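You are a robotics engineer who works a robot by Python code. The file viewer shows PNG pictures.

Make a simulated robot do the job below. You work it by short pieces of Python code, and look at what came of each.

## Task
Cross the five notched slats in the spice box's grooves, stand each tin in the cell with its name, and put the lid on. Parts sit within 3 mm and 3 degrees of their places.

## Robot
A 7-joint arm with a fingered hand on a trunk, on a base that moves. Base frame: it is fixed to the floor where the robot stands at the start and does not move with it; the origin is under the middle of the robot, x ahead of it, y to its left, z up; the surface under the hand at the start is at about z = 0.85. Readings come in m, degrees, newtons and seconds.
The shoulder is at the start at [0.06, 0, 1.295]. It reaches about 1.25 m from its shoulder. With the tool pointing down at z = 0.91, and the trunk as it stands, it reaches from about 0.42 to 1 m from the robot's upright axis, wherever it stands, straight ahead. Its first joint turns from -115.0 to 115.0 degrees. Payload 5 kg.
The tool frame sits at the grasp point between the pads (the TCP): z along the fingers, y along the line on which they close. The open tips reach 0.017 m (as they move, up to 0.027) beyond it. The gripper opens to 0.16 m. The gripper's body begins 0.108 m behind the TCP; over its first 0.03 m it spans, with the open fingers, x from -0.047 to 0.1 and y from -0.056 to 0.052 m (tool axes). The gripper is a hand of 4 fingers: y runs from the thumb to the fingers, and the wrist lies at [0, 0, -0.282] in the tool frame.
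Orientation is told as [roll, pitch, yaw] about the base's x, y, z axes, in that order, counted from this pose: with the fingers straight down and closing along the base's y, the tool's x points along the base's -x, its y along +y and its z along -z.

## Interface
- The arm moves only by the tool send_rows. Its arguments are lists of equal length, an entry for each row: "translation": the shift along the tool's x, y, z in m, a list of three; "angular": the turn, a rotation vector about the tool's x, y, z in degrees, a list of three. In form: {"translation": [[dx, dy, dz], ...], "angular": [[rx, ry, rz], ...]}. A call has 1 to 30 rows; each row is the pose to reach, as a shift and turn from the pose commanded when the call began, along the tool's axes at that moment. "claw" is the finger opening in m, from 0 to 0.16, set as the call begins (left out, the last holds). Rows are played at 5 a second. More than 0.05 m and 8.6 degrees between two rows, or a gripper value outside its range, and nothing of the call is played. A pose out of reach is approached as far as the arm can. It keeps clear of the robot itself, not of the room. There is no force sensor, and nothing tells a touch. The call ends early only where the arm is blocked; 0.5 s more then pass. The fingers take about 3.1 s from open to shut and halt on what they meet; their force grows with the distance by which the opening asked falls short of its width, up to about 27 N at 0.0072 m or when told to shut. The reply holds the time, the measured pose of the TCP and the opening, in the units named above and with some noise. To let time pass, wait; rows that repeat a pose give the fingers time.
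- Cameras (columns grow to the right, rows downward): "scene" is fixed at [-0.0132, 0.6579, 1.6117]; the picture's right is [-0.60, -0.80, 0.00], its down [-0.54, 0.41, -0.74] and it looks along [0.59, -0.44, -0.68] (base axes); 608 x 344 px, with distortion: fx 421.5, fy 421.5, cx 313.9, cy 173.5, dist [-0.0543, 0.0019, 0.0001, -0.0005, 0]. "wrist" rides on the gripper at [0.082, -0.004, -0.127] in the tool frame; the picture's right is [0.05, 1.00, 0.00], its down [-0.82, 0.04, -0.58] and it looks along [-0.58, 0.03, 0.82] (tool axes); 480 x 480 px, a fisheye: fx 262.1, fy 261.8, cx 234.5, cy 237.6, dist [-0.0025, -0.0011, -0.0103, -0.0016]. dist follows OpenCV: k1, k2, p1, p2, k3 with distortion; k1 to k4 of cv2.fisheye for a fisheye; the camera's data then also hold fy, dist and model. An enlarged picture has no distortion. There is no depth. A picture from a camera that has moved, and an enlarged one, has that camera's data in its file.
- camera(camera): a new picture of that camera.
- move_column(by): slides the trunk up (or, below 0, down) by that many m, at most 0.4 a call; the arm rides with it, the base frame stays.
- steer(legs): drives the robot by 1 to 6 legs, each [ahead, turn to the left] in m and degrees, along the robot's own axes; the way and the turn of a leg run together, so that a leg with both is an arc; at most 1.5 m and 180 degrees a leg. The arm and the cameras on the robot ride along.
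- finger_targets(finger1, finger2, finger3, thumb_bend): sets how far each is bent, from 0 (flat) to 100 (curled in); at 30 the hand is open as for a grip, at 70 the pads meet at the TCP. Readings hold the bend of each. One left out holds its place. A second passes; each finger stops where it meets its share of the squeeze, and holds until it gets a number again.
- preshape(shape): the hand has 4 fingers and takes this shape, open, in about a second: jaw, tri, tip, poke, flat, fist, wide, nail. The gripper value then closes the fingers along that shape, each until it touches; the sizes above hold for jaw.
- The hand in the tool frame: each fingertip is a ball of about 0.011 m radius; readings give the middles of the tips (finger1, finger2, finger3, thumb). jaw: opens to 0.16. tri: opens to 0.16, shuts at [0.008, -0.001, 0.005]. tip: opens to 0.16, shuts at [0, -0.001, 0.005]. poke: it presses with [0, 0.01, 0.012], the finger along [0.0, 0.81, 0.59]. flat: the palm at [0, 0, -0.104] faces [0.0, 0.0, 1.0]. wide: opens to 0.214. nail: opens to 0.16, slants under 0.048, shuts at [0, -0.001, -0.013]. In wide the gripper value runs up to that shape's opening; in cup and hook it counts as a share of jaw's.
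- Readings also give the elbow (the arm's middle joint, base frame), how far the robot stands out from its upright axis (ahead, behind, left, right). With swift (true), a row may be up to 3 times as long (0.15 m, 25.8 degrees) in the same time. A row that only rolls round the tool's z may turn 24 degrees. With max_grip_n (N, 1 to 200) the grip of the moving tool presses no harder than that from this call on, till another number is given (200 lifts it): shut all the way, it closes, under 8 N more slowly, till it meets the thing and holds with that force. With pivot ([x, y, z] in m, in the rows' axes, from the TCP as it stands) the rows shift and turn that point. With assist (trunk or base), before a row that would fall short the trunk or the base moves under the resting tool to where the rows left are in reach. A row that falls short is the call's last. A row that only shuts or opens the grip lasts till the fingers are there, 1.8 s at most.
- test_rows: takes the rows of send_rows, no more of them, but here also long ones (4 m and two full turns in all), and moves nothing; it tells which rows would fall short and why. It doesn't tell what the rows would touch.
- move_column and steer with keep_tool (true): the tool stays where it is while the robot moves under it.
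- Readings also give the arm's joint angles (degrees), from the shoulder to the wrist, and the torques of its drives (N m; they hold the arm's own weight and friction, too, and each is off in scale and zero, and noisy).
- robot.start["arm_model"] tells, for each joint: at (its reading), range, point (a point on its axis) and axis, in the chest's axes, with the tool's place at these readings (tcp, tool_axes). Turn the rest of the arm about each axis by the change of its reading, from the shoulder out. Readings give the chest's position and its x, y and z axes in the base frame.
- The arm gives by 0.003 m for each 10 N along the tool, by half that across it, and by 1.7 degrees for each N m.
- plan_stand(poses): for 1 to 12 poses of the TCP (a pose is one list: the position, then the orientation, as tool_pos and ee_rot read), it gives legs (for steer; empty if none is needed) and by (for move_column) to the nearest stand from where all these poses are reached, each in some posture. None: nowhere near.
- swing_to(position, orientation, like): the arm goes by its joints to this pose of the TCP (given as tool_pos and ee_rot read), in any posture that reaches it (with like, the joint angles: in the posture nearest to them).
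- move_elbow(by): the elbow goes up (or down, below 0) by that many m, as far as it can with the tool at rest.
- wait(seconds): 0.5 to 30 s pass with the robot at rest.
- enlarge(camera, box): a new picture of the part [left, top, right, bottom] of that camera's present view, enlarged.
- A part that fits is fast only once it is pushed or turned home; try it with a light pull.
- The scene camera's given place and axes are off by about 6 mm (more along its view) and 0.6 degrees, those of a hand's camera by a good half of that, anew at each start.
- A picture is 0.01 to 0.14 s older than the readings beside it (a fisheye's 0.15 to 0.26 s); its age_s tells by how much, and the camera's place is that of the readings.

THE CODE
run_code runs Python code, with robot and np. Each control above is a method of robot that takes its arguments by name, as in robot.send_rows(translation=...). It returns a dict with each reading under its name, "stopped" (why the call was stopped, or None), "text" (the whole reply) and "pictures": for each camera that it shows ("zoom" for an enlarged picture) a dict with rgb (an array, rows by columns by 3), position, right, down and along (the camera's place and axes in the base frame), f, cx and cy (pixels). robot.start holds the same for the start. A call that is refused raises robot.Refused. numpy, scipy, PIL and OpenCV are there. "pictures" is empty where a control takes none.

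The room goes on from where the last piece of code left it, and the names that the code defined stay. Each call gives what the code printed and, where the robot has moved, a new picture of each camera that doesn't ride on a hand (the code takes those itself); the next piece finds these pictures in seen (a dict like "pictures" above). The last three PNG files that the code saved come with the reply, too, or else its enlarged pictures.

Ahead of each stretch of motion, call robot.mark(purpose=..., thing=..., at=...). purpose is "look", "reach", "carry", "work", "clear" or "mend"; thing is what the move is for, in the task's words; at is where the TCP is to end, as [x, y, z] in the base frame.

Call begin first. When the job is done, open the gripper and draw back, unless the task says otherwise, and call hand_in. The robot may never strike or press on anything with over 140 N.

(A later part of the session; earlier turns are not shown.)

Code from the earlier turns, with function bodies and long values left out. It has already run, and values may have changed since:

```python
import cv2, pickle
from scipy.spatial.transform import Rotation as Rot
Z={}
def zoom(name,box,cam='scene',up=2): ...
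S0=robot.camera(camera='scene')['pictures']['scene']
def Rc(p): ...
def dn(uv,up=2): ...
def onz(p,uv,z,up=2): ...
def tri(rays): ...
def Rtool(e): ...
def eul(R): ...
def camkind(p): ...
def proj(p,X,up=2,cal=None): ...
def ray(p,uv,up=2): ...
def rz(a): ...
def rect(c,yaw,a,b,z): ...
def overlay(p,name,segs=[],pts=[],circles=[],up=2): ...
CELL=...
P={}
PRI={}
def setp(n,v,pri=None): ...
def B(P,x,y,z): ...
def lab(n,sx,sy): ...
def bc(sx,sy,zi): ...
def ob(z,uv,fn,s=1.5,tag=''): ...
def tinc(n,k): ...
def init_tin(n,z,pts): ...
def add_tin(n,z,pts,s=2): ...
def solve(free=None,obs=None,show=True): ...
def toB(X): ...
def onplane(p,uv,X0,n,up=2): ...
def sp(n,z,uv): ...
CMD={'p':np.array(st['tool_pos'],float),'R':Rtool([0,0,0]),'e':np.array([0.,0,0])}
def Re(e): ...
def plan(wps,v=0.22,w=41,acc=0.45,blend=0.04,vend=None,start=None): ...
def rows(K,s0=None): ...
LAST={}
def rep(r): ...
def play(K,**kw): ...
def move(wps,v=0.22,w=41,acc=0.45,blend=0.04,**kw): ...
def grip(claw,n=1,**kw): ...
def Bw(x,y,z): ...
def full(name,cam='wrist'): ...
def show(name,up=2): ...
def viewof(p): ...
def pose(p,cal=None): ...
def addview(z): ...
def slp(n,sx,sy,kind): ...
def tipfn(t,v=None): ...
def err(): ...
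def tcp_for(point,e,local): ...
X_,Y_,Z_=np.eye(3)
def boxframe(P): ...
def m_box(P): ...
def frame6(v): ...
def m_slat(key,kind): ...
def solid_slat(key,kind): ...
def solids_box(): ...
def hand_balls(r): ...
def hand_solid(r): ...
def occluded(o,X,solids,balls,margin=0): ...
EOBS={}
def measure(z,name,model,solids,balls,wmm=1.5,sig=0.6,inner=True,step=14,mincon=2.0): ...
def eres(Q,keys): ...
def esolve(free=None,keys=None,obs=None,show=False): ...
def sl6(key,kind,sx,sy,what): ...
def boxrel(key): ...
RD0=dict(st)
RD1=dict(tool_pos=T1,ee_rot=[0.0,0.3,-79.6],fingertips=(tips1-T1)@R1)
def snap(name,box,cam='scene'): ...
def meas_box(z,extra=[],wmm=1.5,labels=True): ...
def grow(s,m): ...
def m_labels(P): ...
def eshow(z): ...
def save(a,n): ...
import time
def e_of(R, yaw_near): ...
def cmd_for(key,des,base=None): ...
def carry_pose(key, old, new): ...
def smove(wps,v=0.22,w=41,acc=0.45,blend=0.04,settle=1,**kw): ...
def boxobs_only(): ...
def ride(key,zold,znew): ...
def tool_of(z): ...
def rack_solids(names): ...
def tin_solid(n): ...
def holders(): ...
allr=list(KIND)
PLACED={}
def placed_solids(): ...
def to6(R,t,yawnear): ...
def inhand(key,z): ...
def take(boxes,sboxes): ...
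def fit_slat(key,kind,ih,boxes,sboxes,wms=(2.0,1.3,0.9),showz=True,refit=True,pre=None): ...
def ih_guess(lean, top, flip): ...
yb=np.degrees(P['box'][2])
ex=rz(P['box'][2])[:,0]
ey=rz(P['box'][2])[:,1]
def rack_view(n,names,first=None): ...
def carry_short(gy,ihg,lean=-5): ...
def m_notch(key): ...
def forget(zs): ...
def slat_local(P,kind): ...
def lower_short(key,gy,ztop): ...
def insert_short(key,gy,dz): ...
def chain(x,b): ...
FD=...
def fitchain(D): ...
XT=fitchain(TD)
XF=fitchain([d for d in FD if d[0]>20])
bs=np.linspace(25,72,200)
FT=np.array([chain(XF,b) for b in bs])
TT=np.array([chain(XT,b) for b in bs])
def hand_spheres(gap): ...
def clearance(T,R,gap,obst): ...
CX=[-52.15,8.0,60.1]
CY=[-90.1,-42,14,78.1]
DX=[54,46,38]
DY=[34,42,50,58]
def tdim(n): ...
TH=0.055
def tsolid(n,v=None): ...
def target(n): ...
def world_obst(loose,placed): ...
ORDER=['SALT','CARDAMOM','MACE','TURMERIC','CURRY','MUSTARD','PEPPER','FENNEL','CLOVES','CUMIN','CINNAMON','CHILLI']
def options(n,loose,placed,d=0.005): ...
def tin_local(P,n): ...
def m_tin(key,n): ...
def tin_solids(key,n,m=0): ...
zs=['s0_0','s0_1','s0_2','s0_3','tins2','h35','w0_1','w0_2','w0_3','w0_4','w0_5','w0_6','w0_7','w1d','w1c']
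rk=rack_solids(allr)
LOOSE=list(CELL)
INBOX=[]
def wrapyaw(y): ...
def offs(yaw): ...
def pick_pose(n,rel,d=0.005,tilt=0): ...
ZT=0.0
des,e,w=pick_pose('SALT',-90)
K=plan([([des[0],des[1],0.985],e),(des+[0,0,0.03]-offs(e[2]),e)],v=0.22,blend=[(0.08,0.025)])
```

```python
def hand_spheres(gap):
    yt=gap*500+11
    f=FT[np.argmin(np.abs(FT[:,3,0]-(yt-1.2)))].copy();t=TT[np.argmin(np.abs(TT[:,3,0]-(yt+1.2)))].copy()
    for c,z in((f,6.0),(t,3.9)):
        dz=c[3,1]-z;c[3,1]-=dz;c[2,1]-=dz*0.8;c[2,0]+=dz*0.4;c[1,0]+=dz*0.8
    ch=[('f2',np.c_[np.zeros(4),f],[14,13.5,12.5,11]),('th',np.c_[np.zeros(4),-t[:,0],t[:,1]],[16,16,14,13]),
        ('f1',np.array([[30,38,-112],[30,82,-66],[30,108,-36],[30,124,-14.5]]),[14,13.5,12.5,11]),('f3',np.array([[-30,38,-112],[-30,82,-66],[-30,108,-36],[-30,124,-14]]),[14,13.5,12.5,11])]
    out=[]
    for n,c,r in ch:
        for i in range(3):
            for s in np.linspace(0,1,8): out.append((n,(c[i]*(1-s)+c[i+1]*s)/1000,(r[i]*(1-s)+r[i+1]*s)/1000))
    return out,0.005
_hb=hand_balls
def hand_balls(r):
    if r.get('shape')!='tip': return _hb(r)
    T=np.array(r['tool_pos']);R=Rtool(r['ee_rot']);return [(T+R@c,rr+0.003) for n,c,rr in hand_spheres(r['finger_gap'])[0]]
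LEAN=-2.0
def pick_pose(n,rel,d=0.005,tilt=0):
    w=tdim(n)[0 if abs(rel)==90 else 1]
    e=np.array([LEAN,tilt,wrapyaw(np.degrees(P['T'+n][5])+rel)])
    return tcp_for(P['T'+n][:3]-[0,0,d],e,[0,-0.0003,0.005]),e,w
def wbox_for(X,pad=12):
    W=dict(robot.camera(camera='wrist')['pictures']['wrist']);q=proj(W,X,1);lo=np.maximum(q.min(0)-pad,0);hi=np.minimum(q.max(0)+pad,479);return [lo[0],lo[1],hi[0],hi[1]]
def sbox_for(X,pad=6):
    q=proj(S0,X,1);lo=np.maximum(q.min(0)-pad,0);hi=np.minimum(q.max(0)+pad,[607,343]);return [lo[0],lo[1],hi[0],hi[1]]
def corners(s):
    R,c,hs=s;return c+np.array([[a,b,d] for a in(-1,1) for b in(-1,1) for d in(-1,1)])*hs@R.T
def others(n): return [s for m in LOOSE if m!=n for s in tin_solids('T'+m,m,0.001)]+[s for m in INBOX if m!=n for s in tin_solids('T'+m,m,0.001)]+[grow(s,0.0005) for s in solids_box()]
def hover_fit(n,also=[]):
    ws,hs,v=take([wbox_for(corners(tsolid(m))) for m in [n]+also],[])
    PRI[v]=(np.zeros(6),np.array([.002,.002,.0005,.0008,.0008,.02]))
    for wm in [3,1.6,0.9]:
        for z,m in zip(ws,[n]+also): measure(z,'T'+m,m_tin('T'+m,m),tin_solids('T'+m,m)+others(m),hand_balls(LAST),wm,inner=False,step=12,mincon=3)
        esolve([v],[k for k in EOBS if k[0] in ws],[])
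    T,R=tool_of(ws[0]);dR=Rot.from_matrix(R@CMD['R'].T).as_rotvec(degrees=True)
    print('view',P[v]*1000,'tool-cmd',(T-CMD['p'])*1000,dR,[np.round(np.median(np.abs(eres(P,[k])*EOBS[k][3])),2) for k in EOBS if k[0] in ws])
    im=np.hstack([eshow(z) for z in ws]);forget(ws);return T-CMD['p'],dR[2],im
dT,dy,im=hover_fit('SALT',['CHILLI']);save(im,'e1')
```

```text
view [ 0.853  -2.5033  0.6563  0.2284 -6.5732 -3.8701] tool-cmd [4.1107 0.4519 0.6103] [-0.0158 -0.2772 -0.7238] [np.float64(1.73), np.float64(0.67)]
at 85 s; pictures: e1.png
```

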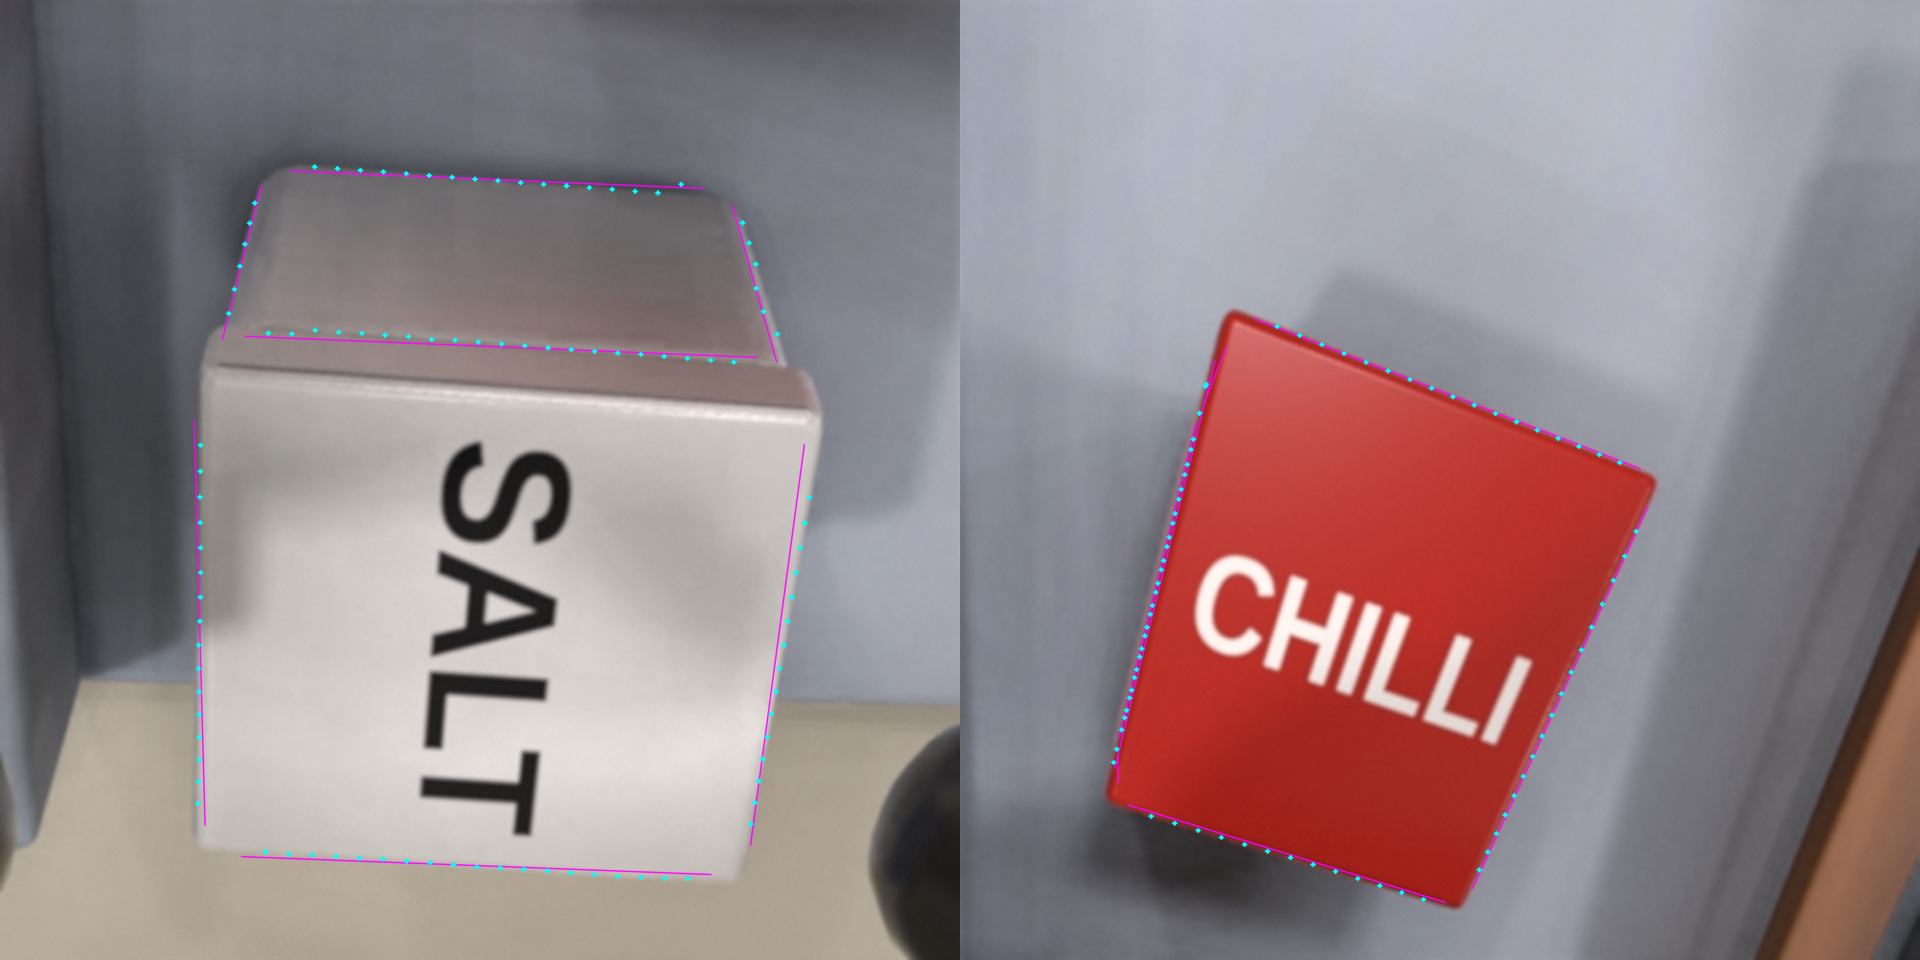

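```python
def hover_fit(n,also=[]):
    ws,hs,v=take([wbox_for(corners(tsolid(m))) for m in [n]+also],[]);P[v]=np.zeros(6)
    for z,m in zip(ws,[n]+also):
        old=P['T'+m].copy();PRI['T'+m]=(old.copy(),np.array([.005,.005,.00003,.00003,.00003,.1]))
        for wm in [3.5,2,1.2,0.8]:
            measure(z,'T'+m,m_tin('T'+m,m),tin_solids('T'+m,m)+others(m),hand_balls(LAST),wm,inner=False,step=12,mincon=3)
            esolve(['T'+m],[(z,'T'+m)],[])
        print(m,'moved',(P['T'+m]-old)[:3]*1000,np.degrees(P['T'+m][5]-old[5]),'res',np.median(np.abs(eres(P,[(z,'T'+m)])*EOBS[(z,'T'+m)][3])))
    T,R=tool_of(ws[0]);dR=Rot.from_matrix(R@CMD['R'].T).as_rotvec(degrees=True)
    print('tool-cmd',(T-CMD['p'])*1000,dR)
    im=np.hstack([eshow(z) for z in ws]);forget(ws);return T-CMD['p'],dR[2],im
dT,dy,im=hover_fit('SALT',['CHILLI']);save(im,'e1')
```

```text
SALT moved [-2.2956  1.9929  0.0244] -1.760596106831074 res 0.6984325156577951
CHILLI moved [-1.7675  2.5305  0.0103] 0.05867403614468333 res 0.44843474499063785
tool-cmd [2.093  2.8628 0.0421] [-0.0307  0.0993 -0.502 ]
at 85 s; pictures: e1.png
```

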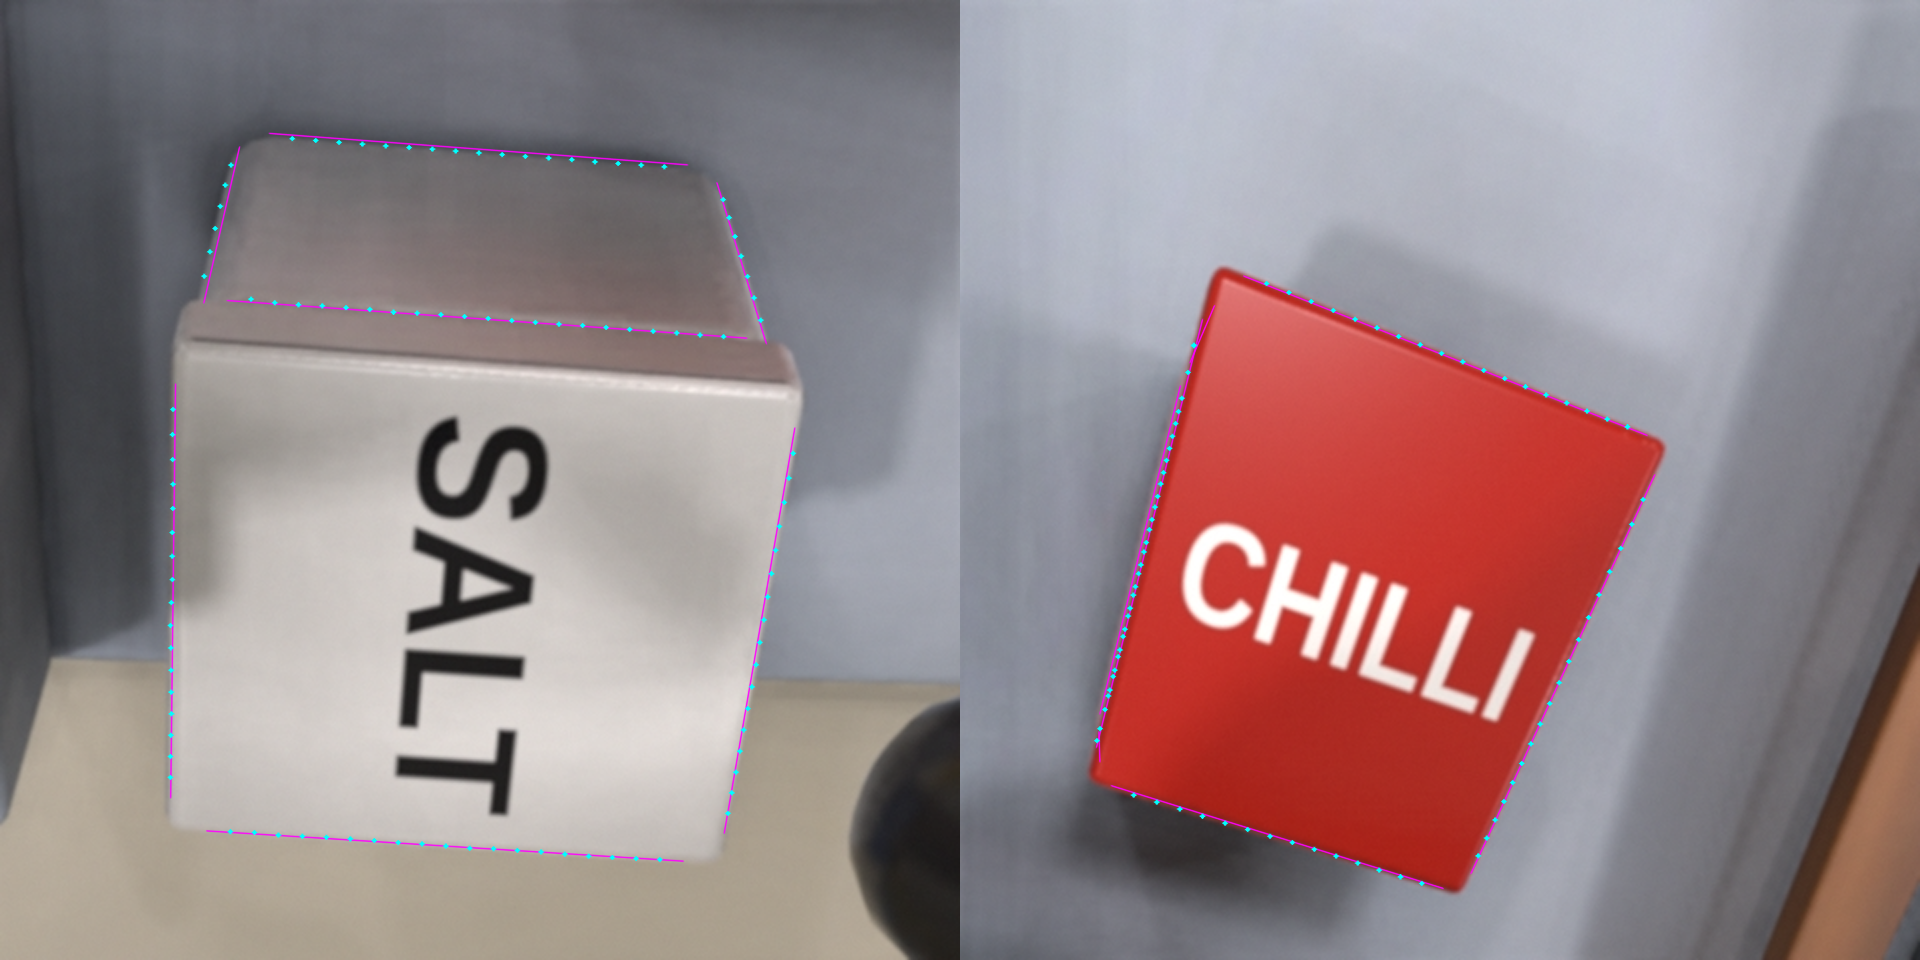

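```python
def descend_grip(n,rel,dT,dy,tilt=0,force=10):
    des,e,w=pick_pose(n,rel,tilt=tilt);e[2]=CMD['e'][2]+((e[2]-dy-CMD['e'][2]+180)%360-180)
    p1=des-np.r_[dT[:2],-0.0007]
    r=smove([(p1+[0,0,0.018],e),(p1,e)],v=0.07,w=20,blend=0.01,settle=0)
    r=grip(0.0,1,max_grip_n=force)
    return r,w
r,w=descend_grip('SALT',-90,dT,dy)
zoom('w37',[140,130,340,330],cam='wrist');zoom('h37',[85,165,175,235])
```

```text
t 86.3 stopped None pos [0.7814, 0.6063, 0.9193] err mm [-0.1 -0.1  0.2] rot err [0.1  0.09 0.18] gap 0.0584
  bend [1.0, 56.0, 2.0, 55.0] tips [[29.5, 124.5, -15.5], [0.3, 39.1, 6.1], [-30.1, 123.2, -14.1], [0.1, -42.0, 3.7]] q [-32.6, 86.3, 37.1, 24.5, -37.5, 75.9, -140.8] tq [0.13, -57.5, 5.18, -10.56, -0.01, 0.47, 0.02]
t 87.8 stopped None pos [0.7816, 0.6066, 0.9194] err mm [0.1 0.2 0.3] rot err [0.1  0.09 0.18] gap 0.0431
  bend [11.0, 60.0, 11.0, 59.0] tips [[30.0, 114.6, -6.1], [0.4, 30.7, 5.6], [-29.6, 113.7, -7.1], [0.8, -33.9, 3.6]] q [-32.6, 86.3, 37.1, 24.6, -37.5, 75.8, -140.7] tq [0.16, -55.43, 6.44, -12.12, 0.09, 0.7, -0.13]
w37 (480, 480, 3) 560.6 225.0 260.0 2.14 times; it has an f, cx and cy of its own
h37 (346, 608, 3) 2045.0 1207.5 42.0 4.85 times; it has an f, cx and cy of its own
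at 88 s; pictures: scene, w37.png, h37.png
```

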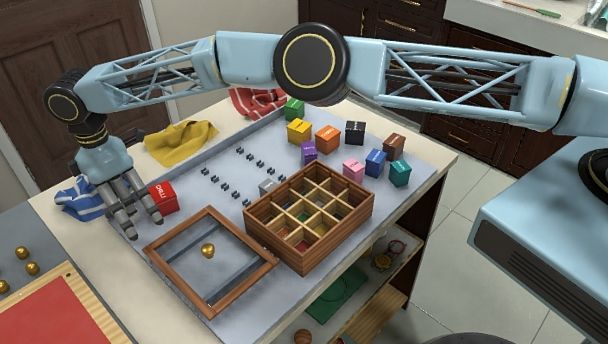

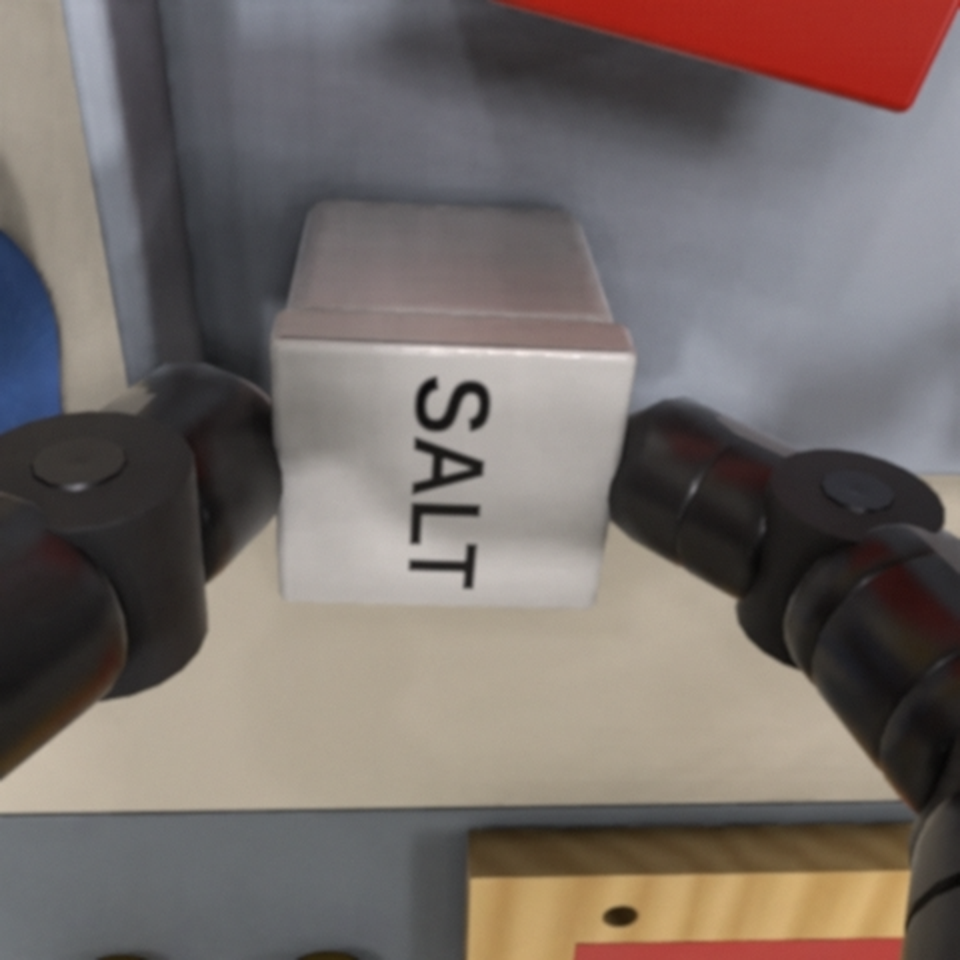

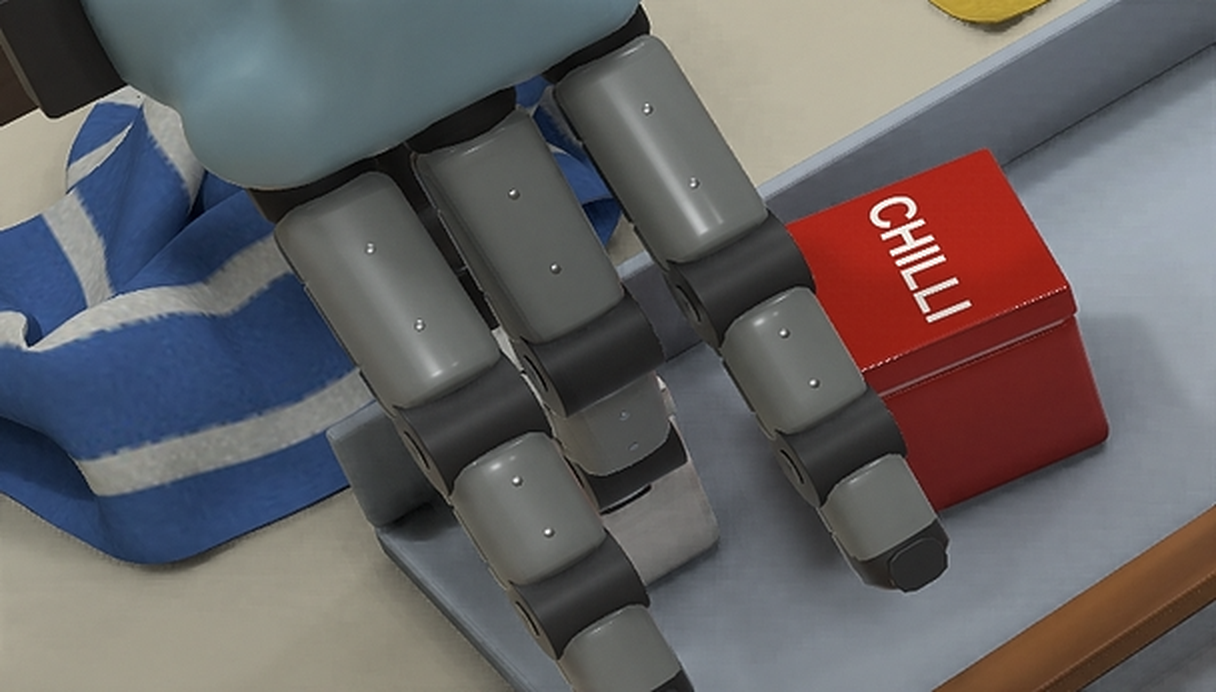

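```python
def ih_tin(rel,tilt=0,d=0.005):
    R=Re([LEAN,tilt,rel]);return R.T,np.array([0,-0.0003,0.005])+R.T@[0,0,d]
def carry_tin(n,rel,ztop,tilt=0,claw=None,ih=None,zc=1.005):
    p0=CMD['p'].copy();e0=CMD['e'].copy();e=np.array([LEAN,tilt,wrapyaw(yb+rel)]);ih=ih or ih_tin(rel,tilt)
    tg=target(n);hov=tcp_for([tg[0],tg[1],ztop],e,ih[1])-offs(e[2])
    robot.mark(purpose='carry',thing=n.lower()+' tin',at=[float(hov[0]),float(hov[1]),0.931])
    kw={} if claw is None else dict(claw=claw)
    K=plan([([p0[0],p0[1],zc],e0),([hov[0],hov[1],zc],e),(hov,e)],v=0.22,w=42,acc=0.35,blend=[(0.018,0.03),(0.02,zc-hov[2]-0.002)])
    K=np.vstack([K,K[-1:],K[-1:]]);print('rows',len(K))
    if len(K)>30:
        return play(K,**kw)
    return play(K,**kw)
def fit_tin(n,ih,refit=True,wms=(2.5,1.5,0.9),scene=True):
    key='T'+n;T=CMD['p']+offs(CMD['e'][2]);P[key]=to6(CMD['R']@ih[0],T+CMD['R']@ih[1],P['box'][2]);PRI.pop(key,None)
    cs=corners(tsolid(n));bxs=[wbox_for(cs,14),[40,30,240,230],[240,20,440,200],[130,15,350,150],[140,220,340,380]]
    ws,hs,v=take(bxs,[sbox_for(cs,10)] if scene else [])
    def put():
        T,R=tool_of(ws[0]);P[key]=to6(R@ih[0],T+R@ih[1],P['box'][2])
    sol=[grow(solid_slat(k,kk),0.0003) for k,kk in PLACED.items()];ot=[s for m in INBOX for s in tin_solids('T'+m,m,0.001)]
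    for wm in (2.5,1.5,1.0):
        put();held=tin_solids(key,n,0.003)
        for z in ws+hs:
            meas_box(z,held+sol+ot,wm)
            if z in ws:
                for k,kk in PLACED.items(): measure(z,k,m_slat(k,kk),[solid_slat(a,b) for a,b in PLACED.items()]+solids_box()+held+ot,hand_balls(LAST),wm*0.8,inner=False,sig=2.0)
        esolve([v],[k for k in EOBS if k[0] in ws and k[1]!=key],[])
    put();PRI[key]=(P[key].copy(),np.array([.005,.005,.002,.05,.05,.1]))
    for wm in wms:
        for z in ws[:1]+hs: measure(z,key,m_tin(key,n),tin_solids(key,n)+solids_box()+sol+ot,hand_balls(LAST),wm,inner=False,step=10,mincon=3)
        if refit: esolve([key],[k for k in EOBS if k[0] in ws+hs and k[1]==key],[])
    T,R=tool_of(ws[0]);print('view',P[v]*1000,'tool-cmd',(T-CMD['p'])*1000,Rot.from_matrix(R@CMD['R'].T).as_rotvec(degrees=True))
    for k in EOBS:
        if k[0] in ws+hs and k[1] in(key,'box'): rr=eres(P,[k])*EOBS[k][3];print(k[0],k[1],len(rr),np.round(np.median(np.abs(rr)),2),end='; ')
    Rr,t=frame6(P[key]);tg=target(n);Rb=rz(P['box'][2])
    print('\n',n,'top off',(t-tg[:3])@Rb*1000,'bottom off',(t+Rr@[0,0,-TH]-tg[:3]+[0,0,TH])@Rb*1000,'angles',boxrel(key)[1])
    ih=inhand(key,ws[0]);print('in hand',ih[1]*1000,'up',ih[0][:,2])
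    a=eshow(ws[0]);b=eshow(hs[0]) if hs else None
    save(np.hstack([a,cv2.resize(b,(int(1216*960/692),960))[:,300:-300]]) if hs else a,'e1')
    forget(ws+hs);return ih,ws
LOOSE.remove('SALT')
r=carry_tin('SALT',-90,0.973,claw=0.040)
full('W38');show('W38')
ih,ws=fit_tin('SALT',ih_tin(-90))
```

```text
rows 29
t 93.8 stopped None pos [0.532, 0.2312, 0.9738] err mm [-0.9  1.2  0.2] rot err [ 0.   -0.1   0.08] gap 0.0431
  bend [26.0, 60.0, 26.0, 59.0] tips [[30.0, 95.3, 4.2], [0.4, 30.7, 5.6], [-30.2, 94.3, 4.3], [0.8, -33.9, 3.6]] q [-28.6, 35.8, -2.6, 125.3, 2.5, 17.1, 13.9] tq [0.25, -34.67, 1.18, -6.41, -0.22, 0.28, -0.02]
view [-1.0412  0.7275 -0.7092  0.5252 -2.4456 -0.6529] tool-cmd [-0.1389  0.6526 -0.3064] [-0.3076 -0.1027 -0.0197]
w35_1 box 77 0.38; w35_2 box 79 0.48; w35_3 box 59 0.45; w35_4 box 56 0.23; h35_0 box 96 0.18; w35_0 TSALT 96 0.57; h35_0 TSALT 43 0.66; 
 SALT top off [-1.2728  1.3568 48.5119] bottom off [-1.0253  0.3702 48.5213] angles [-1.0285 -0.2554  0.1338]
in hand [ 0.7053 -0.3105 -1.3267] up [ 0.0123  0.0312 -0.9994]
at 94 s; pictures: scene, W38.png
```

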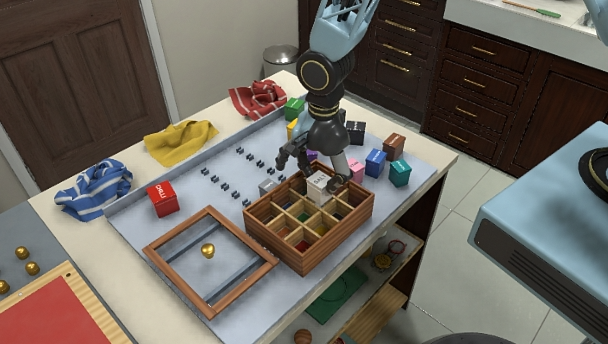

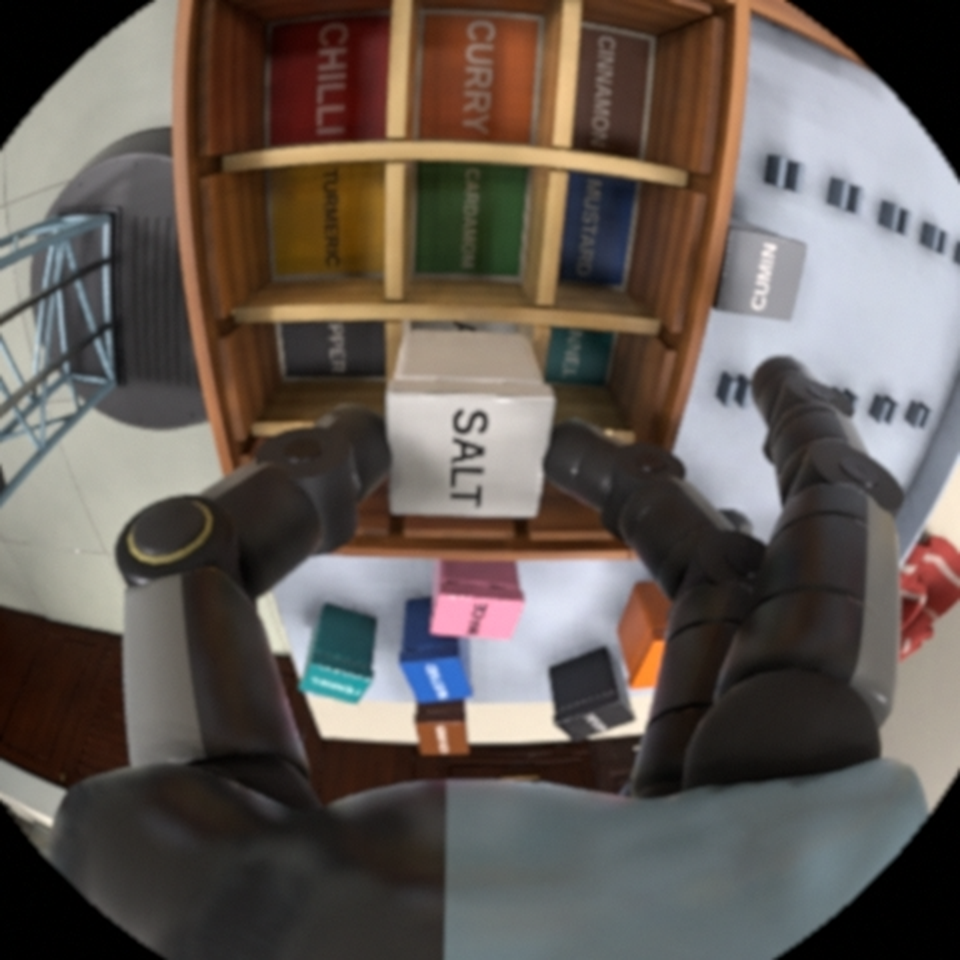

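```python
def cmd_tin(n,ztop,gain=1.0):
    tg=target(n);tg[2]=ztop;return cmd_for('T'+n,tg)
p1,e1=cmd_tin('SALT',0.950);print(p1,e1)
d=CMD['p'][2]-p1[2]
r=smove([(p1+[0,0,d-0.002],e1),(p1,e1)],v=0.04,w=8,blend=0.002,settle=0)
print(r['text'])
```

```text
[0.5344 0.2289 0.949 ] [ -1.742    1.0281 -79.8711]
t 94.9 stopped None pos [0.5344, 0.2297, 0.9479] err mm [-0.   0.8 -1.1] rot err [-0.06  0.36  0.26] gap 0.0431
  bend [26.0, 60.0, 26.0, 59.0] tips [[30.0, 95.3, 4.2], [0.4, 30.7, 5.6], [-30.2, 94.3, 4.3], [0.8, -33.9, 3.6]] q [-25.6, 38.7, -0.2, 125.0, 3.4, 14.3, 12.2] tq [0.61, -35.65, 1.74, -6.08, -0.06, 0.24, -0.13]
clock: 94.9
tool_pos: [0.5344, 0.2297, 0.9479]
ee_rot: [1.8, 1.4, -80.1]
finger_gap: 0.0431
shape: tip
bend: [26.0, 60.0, 26.0, 59.0]
fingertips: [[0.03, 0.0953, 0.0042], [0.0004, 0.0307, 0.0056], [-0.0302, 0.0943, 0.0043], [0.0008, -0.0339, 0.0036]]
joint angles: [-25.6, 38.7, -0.2, 125.0, 3.4, 14.3, 12.2]
joint torques: [0.61, -35.65, 1.74, -6.08, -0.06, 0.24, -0.13]
elbow: [0.3725, 0.1503, 1.6611]
joints allow a turn about the tool's z of: [220.0, -250.0]
trunk travel left (down, up): [-0.65, 0.34]
robot x, y, heading: [0.0013, 0.0045, -0.0]
stands out: [0.648, 0.31, 0.35, 0.35]
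chest position: [0.0009, 0.001, 1.2976]
chest axes: [[1.0, 0.0, -0.0003], [0.0, 1.0, -0.0002], [0.0003, 0.0002, 1.0]]
at 95 s; pictures: scene
```

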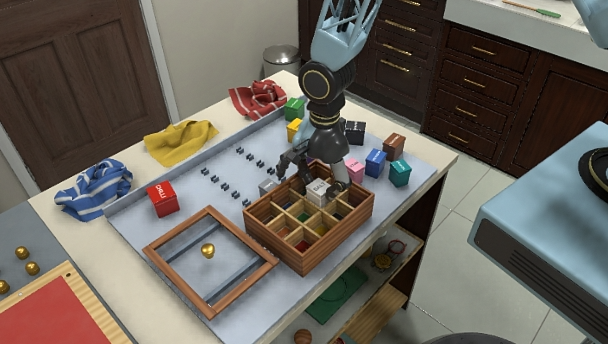

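View /workdir/runs/start0/e1.png

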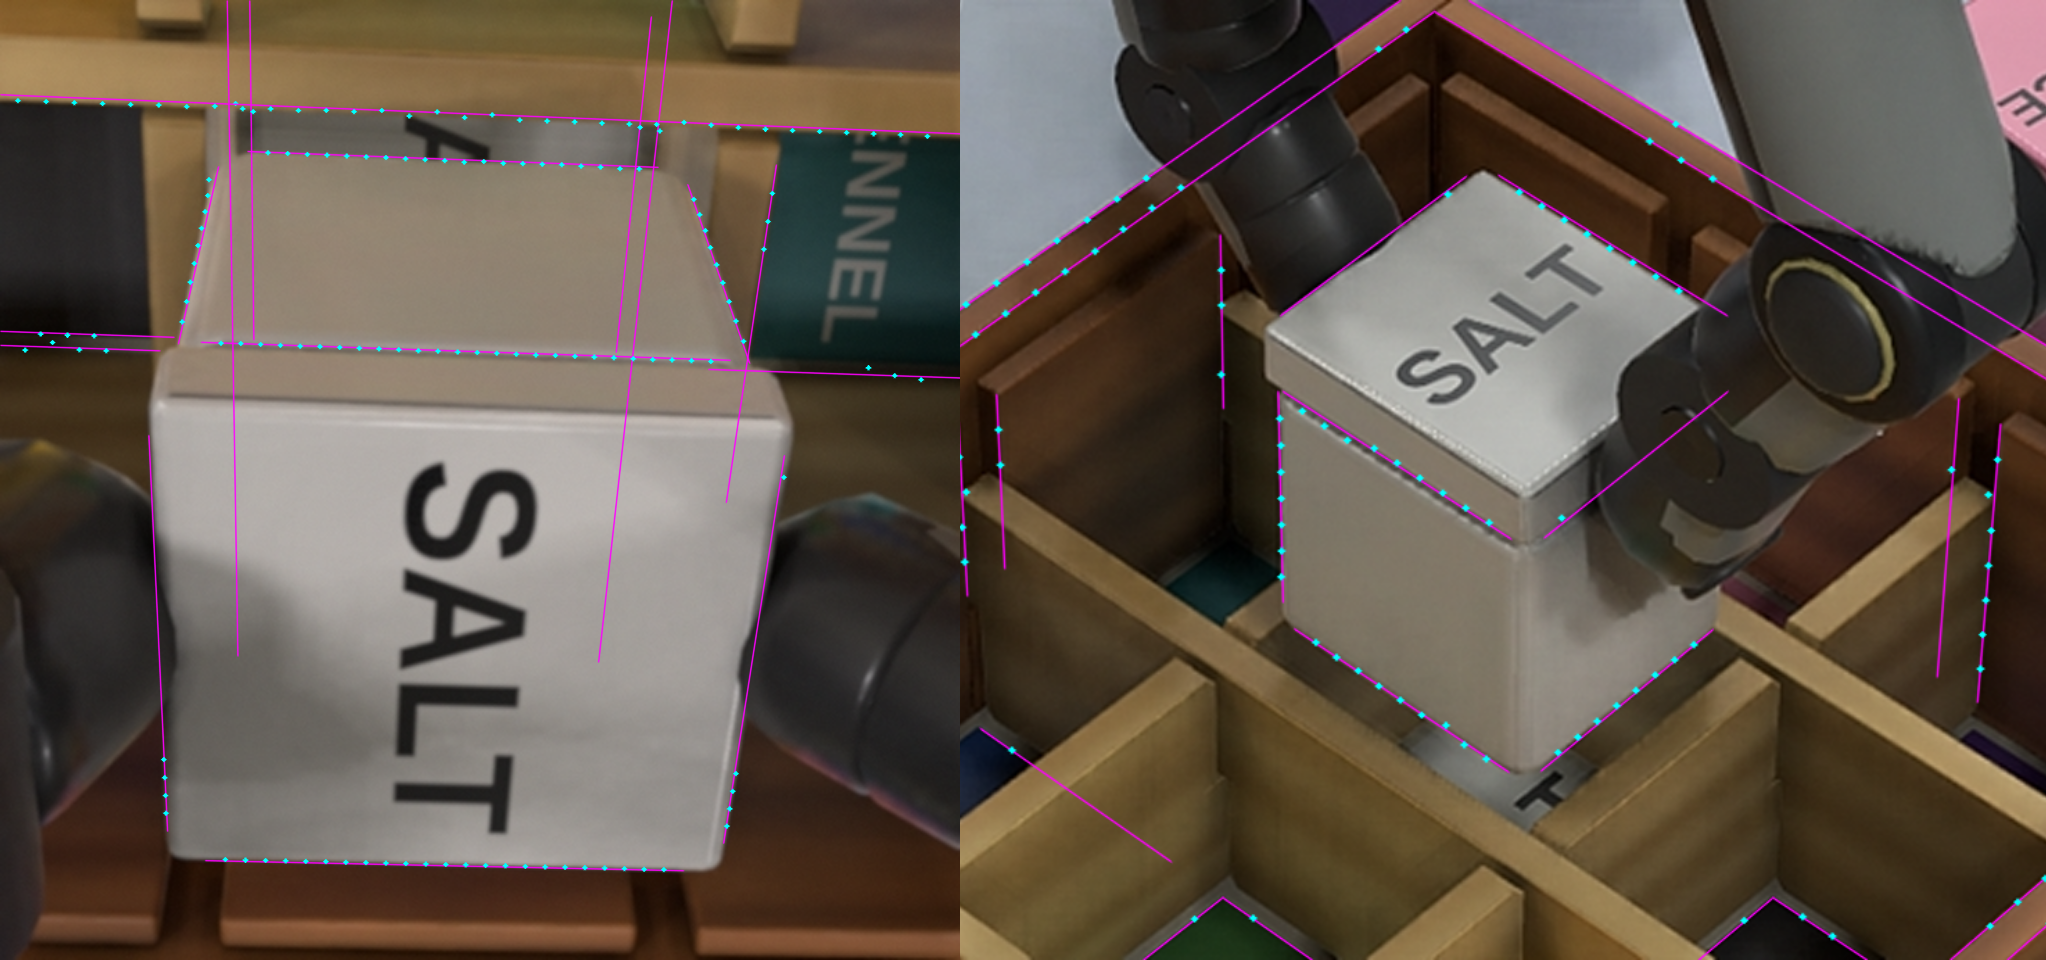

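```python
r=robot.finger_targets(finger1=0,finger3=0);rep(r);print(r['text'])
zoom('w39',[140,130,340,330],cam='wrist')
```

```text
t 95.9 stopped None pos [0.534, 0.2296, 0.9482] err mm [-0.4  0.7 -0.8] rot err [-0.06  0.36  0.26] gap 0.1328
  bend [14.0, 60.0, 14.0, 59.0] tips [[30.4, 109.8, -4.5], [0.4, 30.7, 5.6], [-29.9, 109.9, -4.7], [0.8, -33.9, 3.6]] q [-25.6, 38.6, -0.2, 125.0, 3.4, 14.3, 12.2] tq [1.06, -35.29, 1.19, -5.25, -0.16, 0.15, 0.0]
clock: 95.9
tool_pos: [0.534, 0.2296, 0.9482]
ee_rot: [1.8, 1.4, -80.1]
finger_gap: 0.1328
shape: fingers
bend: [14.0, 60.0, 14.0, 59.0]
fingertips: [[0.0304, 0.1098, -0.0045], [0.0004, 0.0307, 0.0056], [-0.0299, 0.1099, -0.0047], [0.0008, -0.0339, 0.0036]]
joint angles: [-25.6, 38.6, -0.2, 125.0, 3.4, 14.3, 12.2]
joint torques: [1.06, -35.29, 1.19, -5.25, -0.16, 0.15, 0.0]
elbow: [0.3725, 0.1503, 1.6611]
trunk travel left (down, up): [-0.65, 0.34]
robot x, y, heading: [0.0013, 0.0045, -0.0]
stands out: [0.664, 0.31, 0.35, 0.35]
chest position: [0.0007, 0.001, 1.2976]
chest axes: [[1.0, 0.0, -0.0001], [0.0, 1.0, -0.0002], [0.0001, 0.0002, 1.0]]
w39 (480, 480, 3) 560.6 225.0 260.0 2.14 times; it has an f, cx and cy of its own
at 96 s; pictures: scene, w39.png
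```

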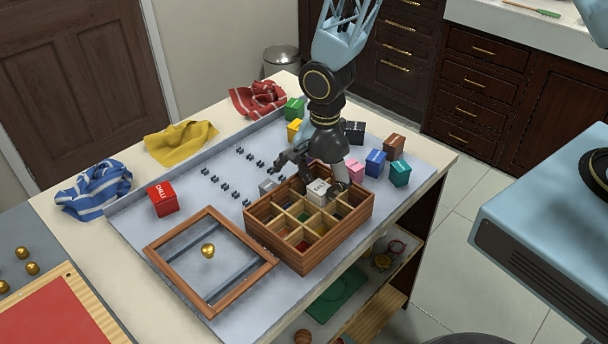

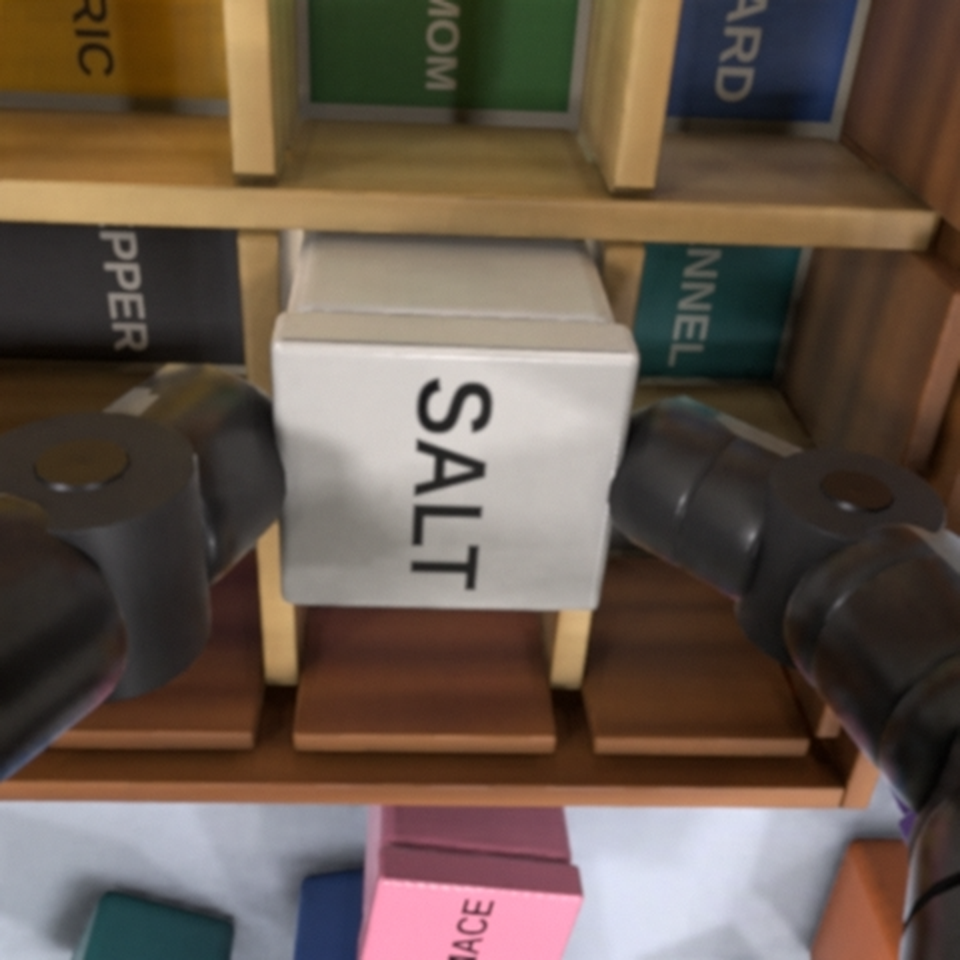

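```python
def real_gap(r): return r['fingertips'][1][1]-r['fingertips'][3][1]-0.022
def hand_balls(r):
    if r.get('shape') not in('tip','fingers'): return _hb(r)
    T=np.array(r['tool_pos']);R=Rtool(r['ee_rot']);sp=hand_spheres(real_gap(r))[0];out=[(T+R@c,rr+0.003) for n,c,rr in sp]
    if r['bend'][0]>5: out+=[b for b in _hb(r)[:21]]+[b for b in _hb(r)[42:63]]
    return out
ih2,ws=fit_tin('SALT',ih,wms=(1.2,0.8))
```

```text
view [-0.799   1.4621 -0.7209  0.4089 -4.267   0.6834] tool-cmd [ 0.1997  1.1391 -0.3278] [ 0.3104 -0.1242 -0.2627]
w36_0 box 3 2.32; w36_1 box 80 0.93; w36_2 box 95 0.33; w36_3 box 41 0.33; w36_4 box 69 0.36; h36_0 box 97 0.26; w36_0 TSALT 72 0.28; h36_0 TSALT 24 0.94; 
 SALT top off [ 0.5912  0.2797 23.7282] bottom off [ 0.0062  1.172  23.7385] angles [ 0.9212  0.6222 -0.7878]
in hand [ 0.5826 -0.143  -1.1791] up [ 0.0067  0.0442 -0.999 ]
at 96 s; pictures: none, as the robot has not moved
```

View /workdir/runs/start0/e1.png

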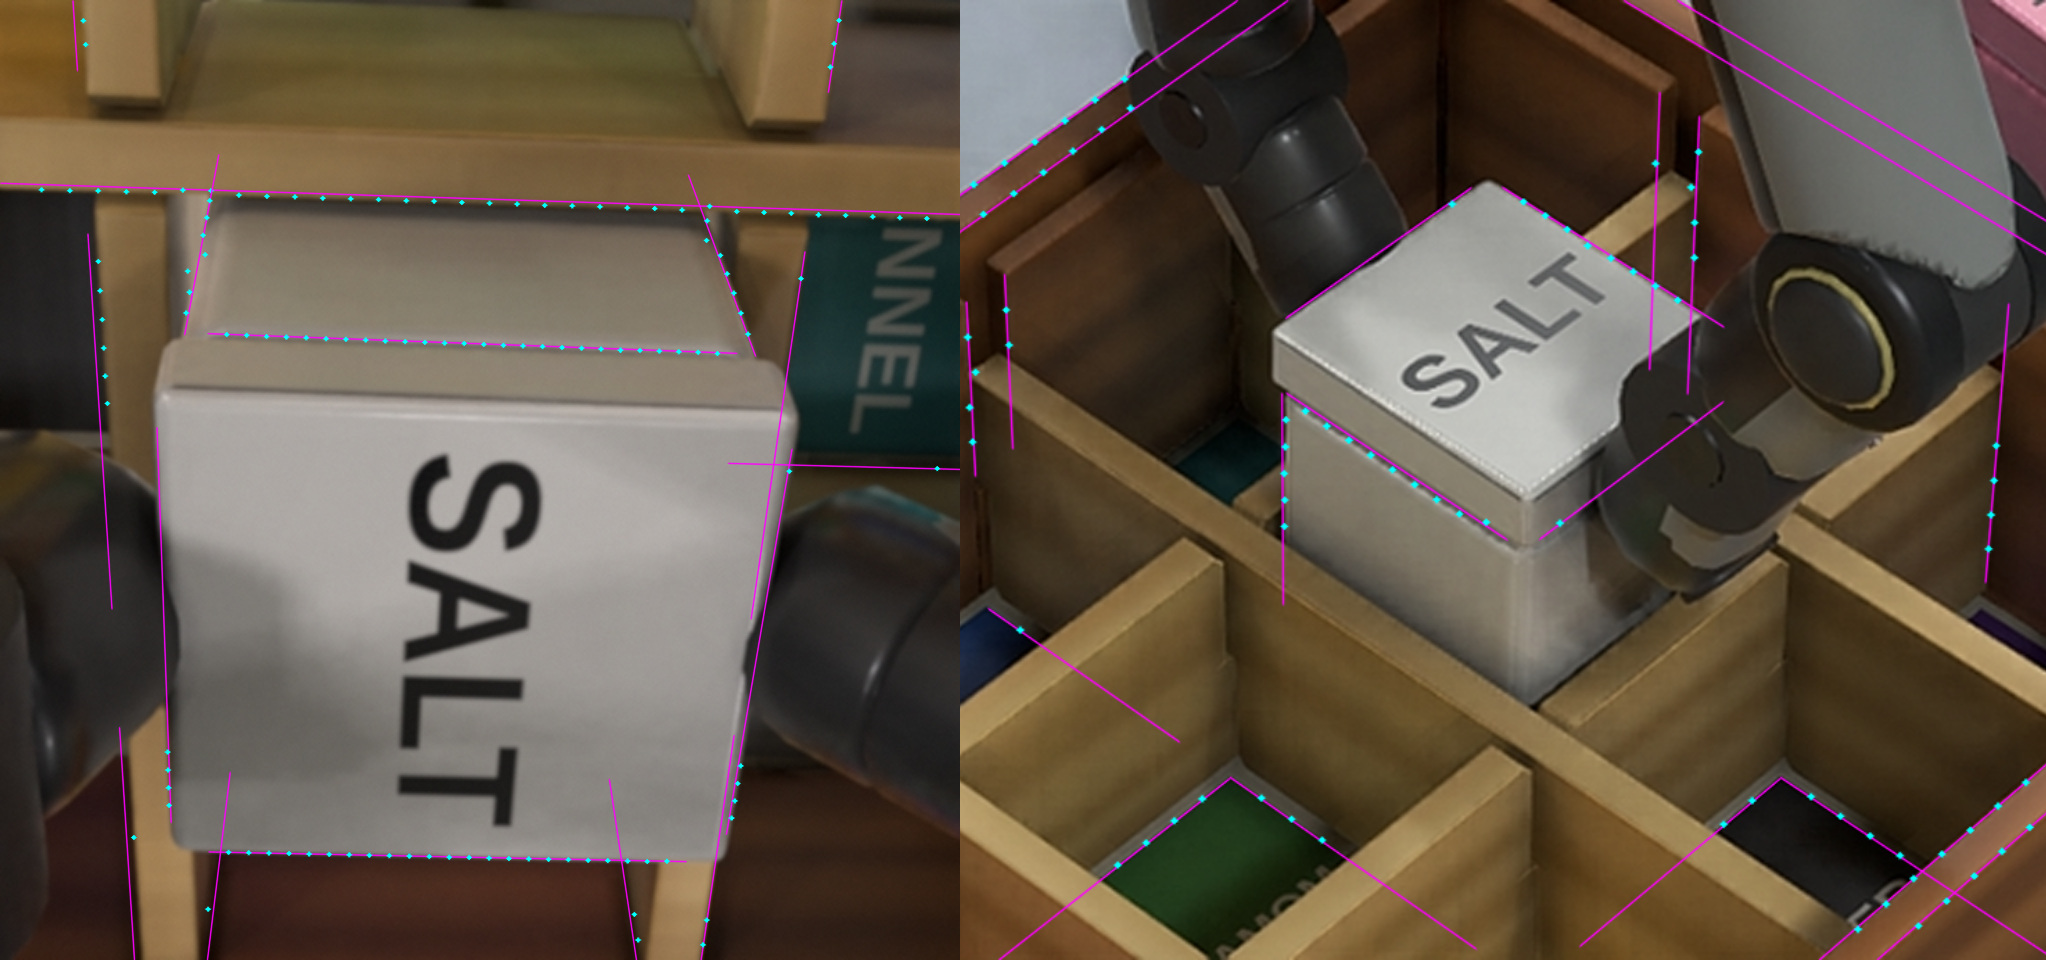

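```python
def bends(g):
    g=g*1000;yf=g/2+11-1.4;yt=g/2+11+1.4
    return dict(finger2=float(56-(yf-39.1)/2.05),thumb_bend=float(55-(yt-42)/1.98))
p1=CMD['p']-[0,0,0.0173]-ex*0.0003-ey*0.0005;e1=CMD['e']+[0,-0.4,0.5]
r=smove([(p1,e1)],v=0.035,acc=0.15,settle=0)
robot.mark(purpose='clear',thing='salt tin',at=list(map(float,CMD['p']+[0,0,0.06])))
print(bends(0.058))
r=robot.finger_targets(**bends(0.058));rep(r)
zoom('w40',[140,110,340,330],cam='wrist')
```

```text
t 97.1 stopped None pos [0.5339, 0.2295, 0.9303] err mm [-0.3  1.1 -1.4] rot err [ 0.04 -0.04  0.24] gap 0.1349
  bend [13.0, 60.0, 13.0, 59.0] tips [[29.8, 112.0, -6.0], [0.4, 30.7, 5.6], [-30.4, 111.9, -5.5], [0.8, -33.9, 3.6]] q [-26.6, 40.7, -1.0, 124.5, 3.1, 12.9, 12.5] tq [0.43, -35.22, 1.64, -5.37, -0.16, 0.14, -0.1]
{'finger2': 56.24390243902439, 'thumb_bend': 55.303030303030305}
t 98.4 stopped None pos [0.5338, 0.2295, 0.9306] err mm [-0.4  1.1 -1.1] rot err [ 0.04 -0.04  0.24] gap 0.1584
  bend [0.0, 56.0, 1.0, 55.0] tips [[30.3, 126.3, -17.2], [0.8, 38.7, 5.6], [-30.3, 126.3, -16.1], [0.2, -43.0, 4.0]] q [-26.6, 40.7, -0.9, 124.6, 3.1, 12.9, 12.5] tq [0.91, -35.13, 1.01, -6.27, -0.03, 0.15, -0.09]
w40 (480, 480, 3) 501.0 226.2 283.5 1.91 times; it has an f, cx and cy of its own
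at 98 s; pictures: scene, w40.png
```

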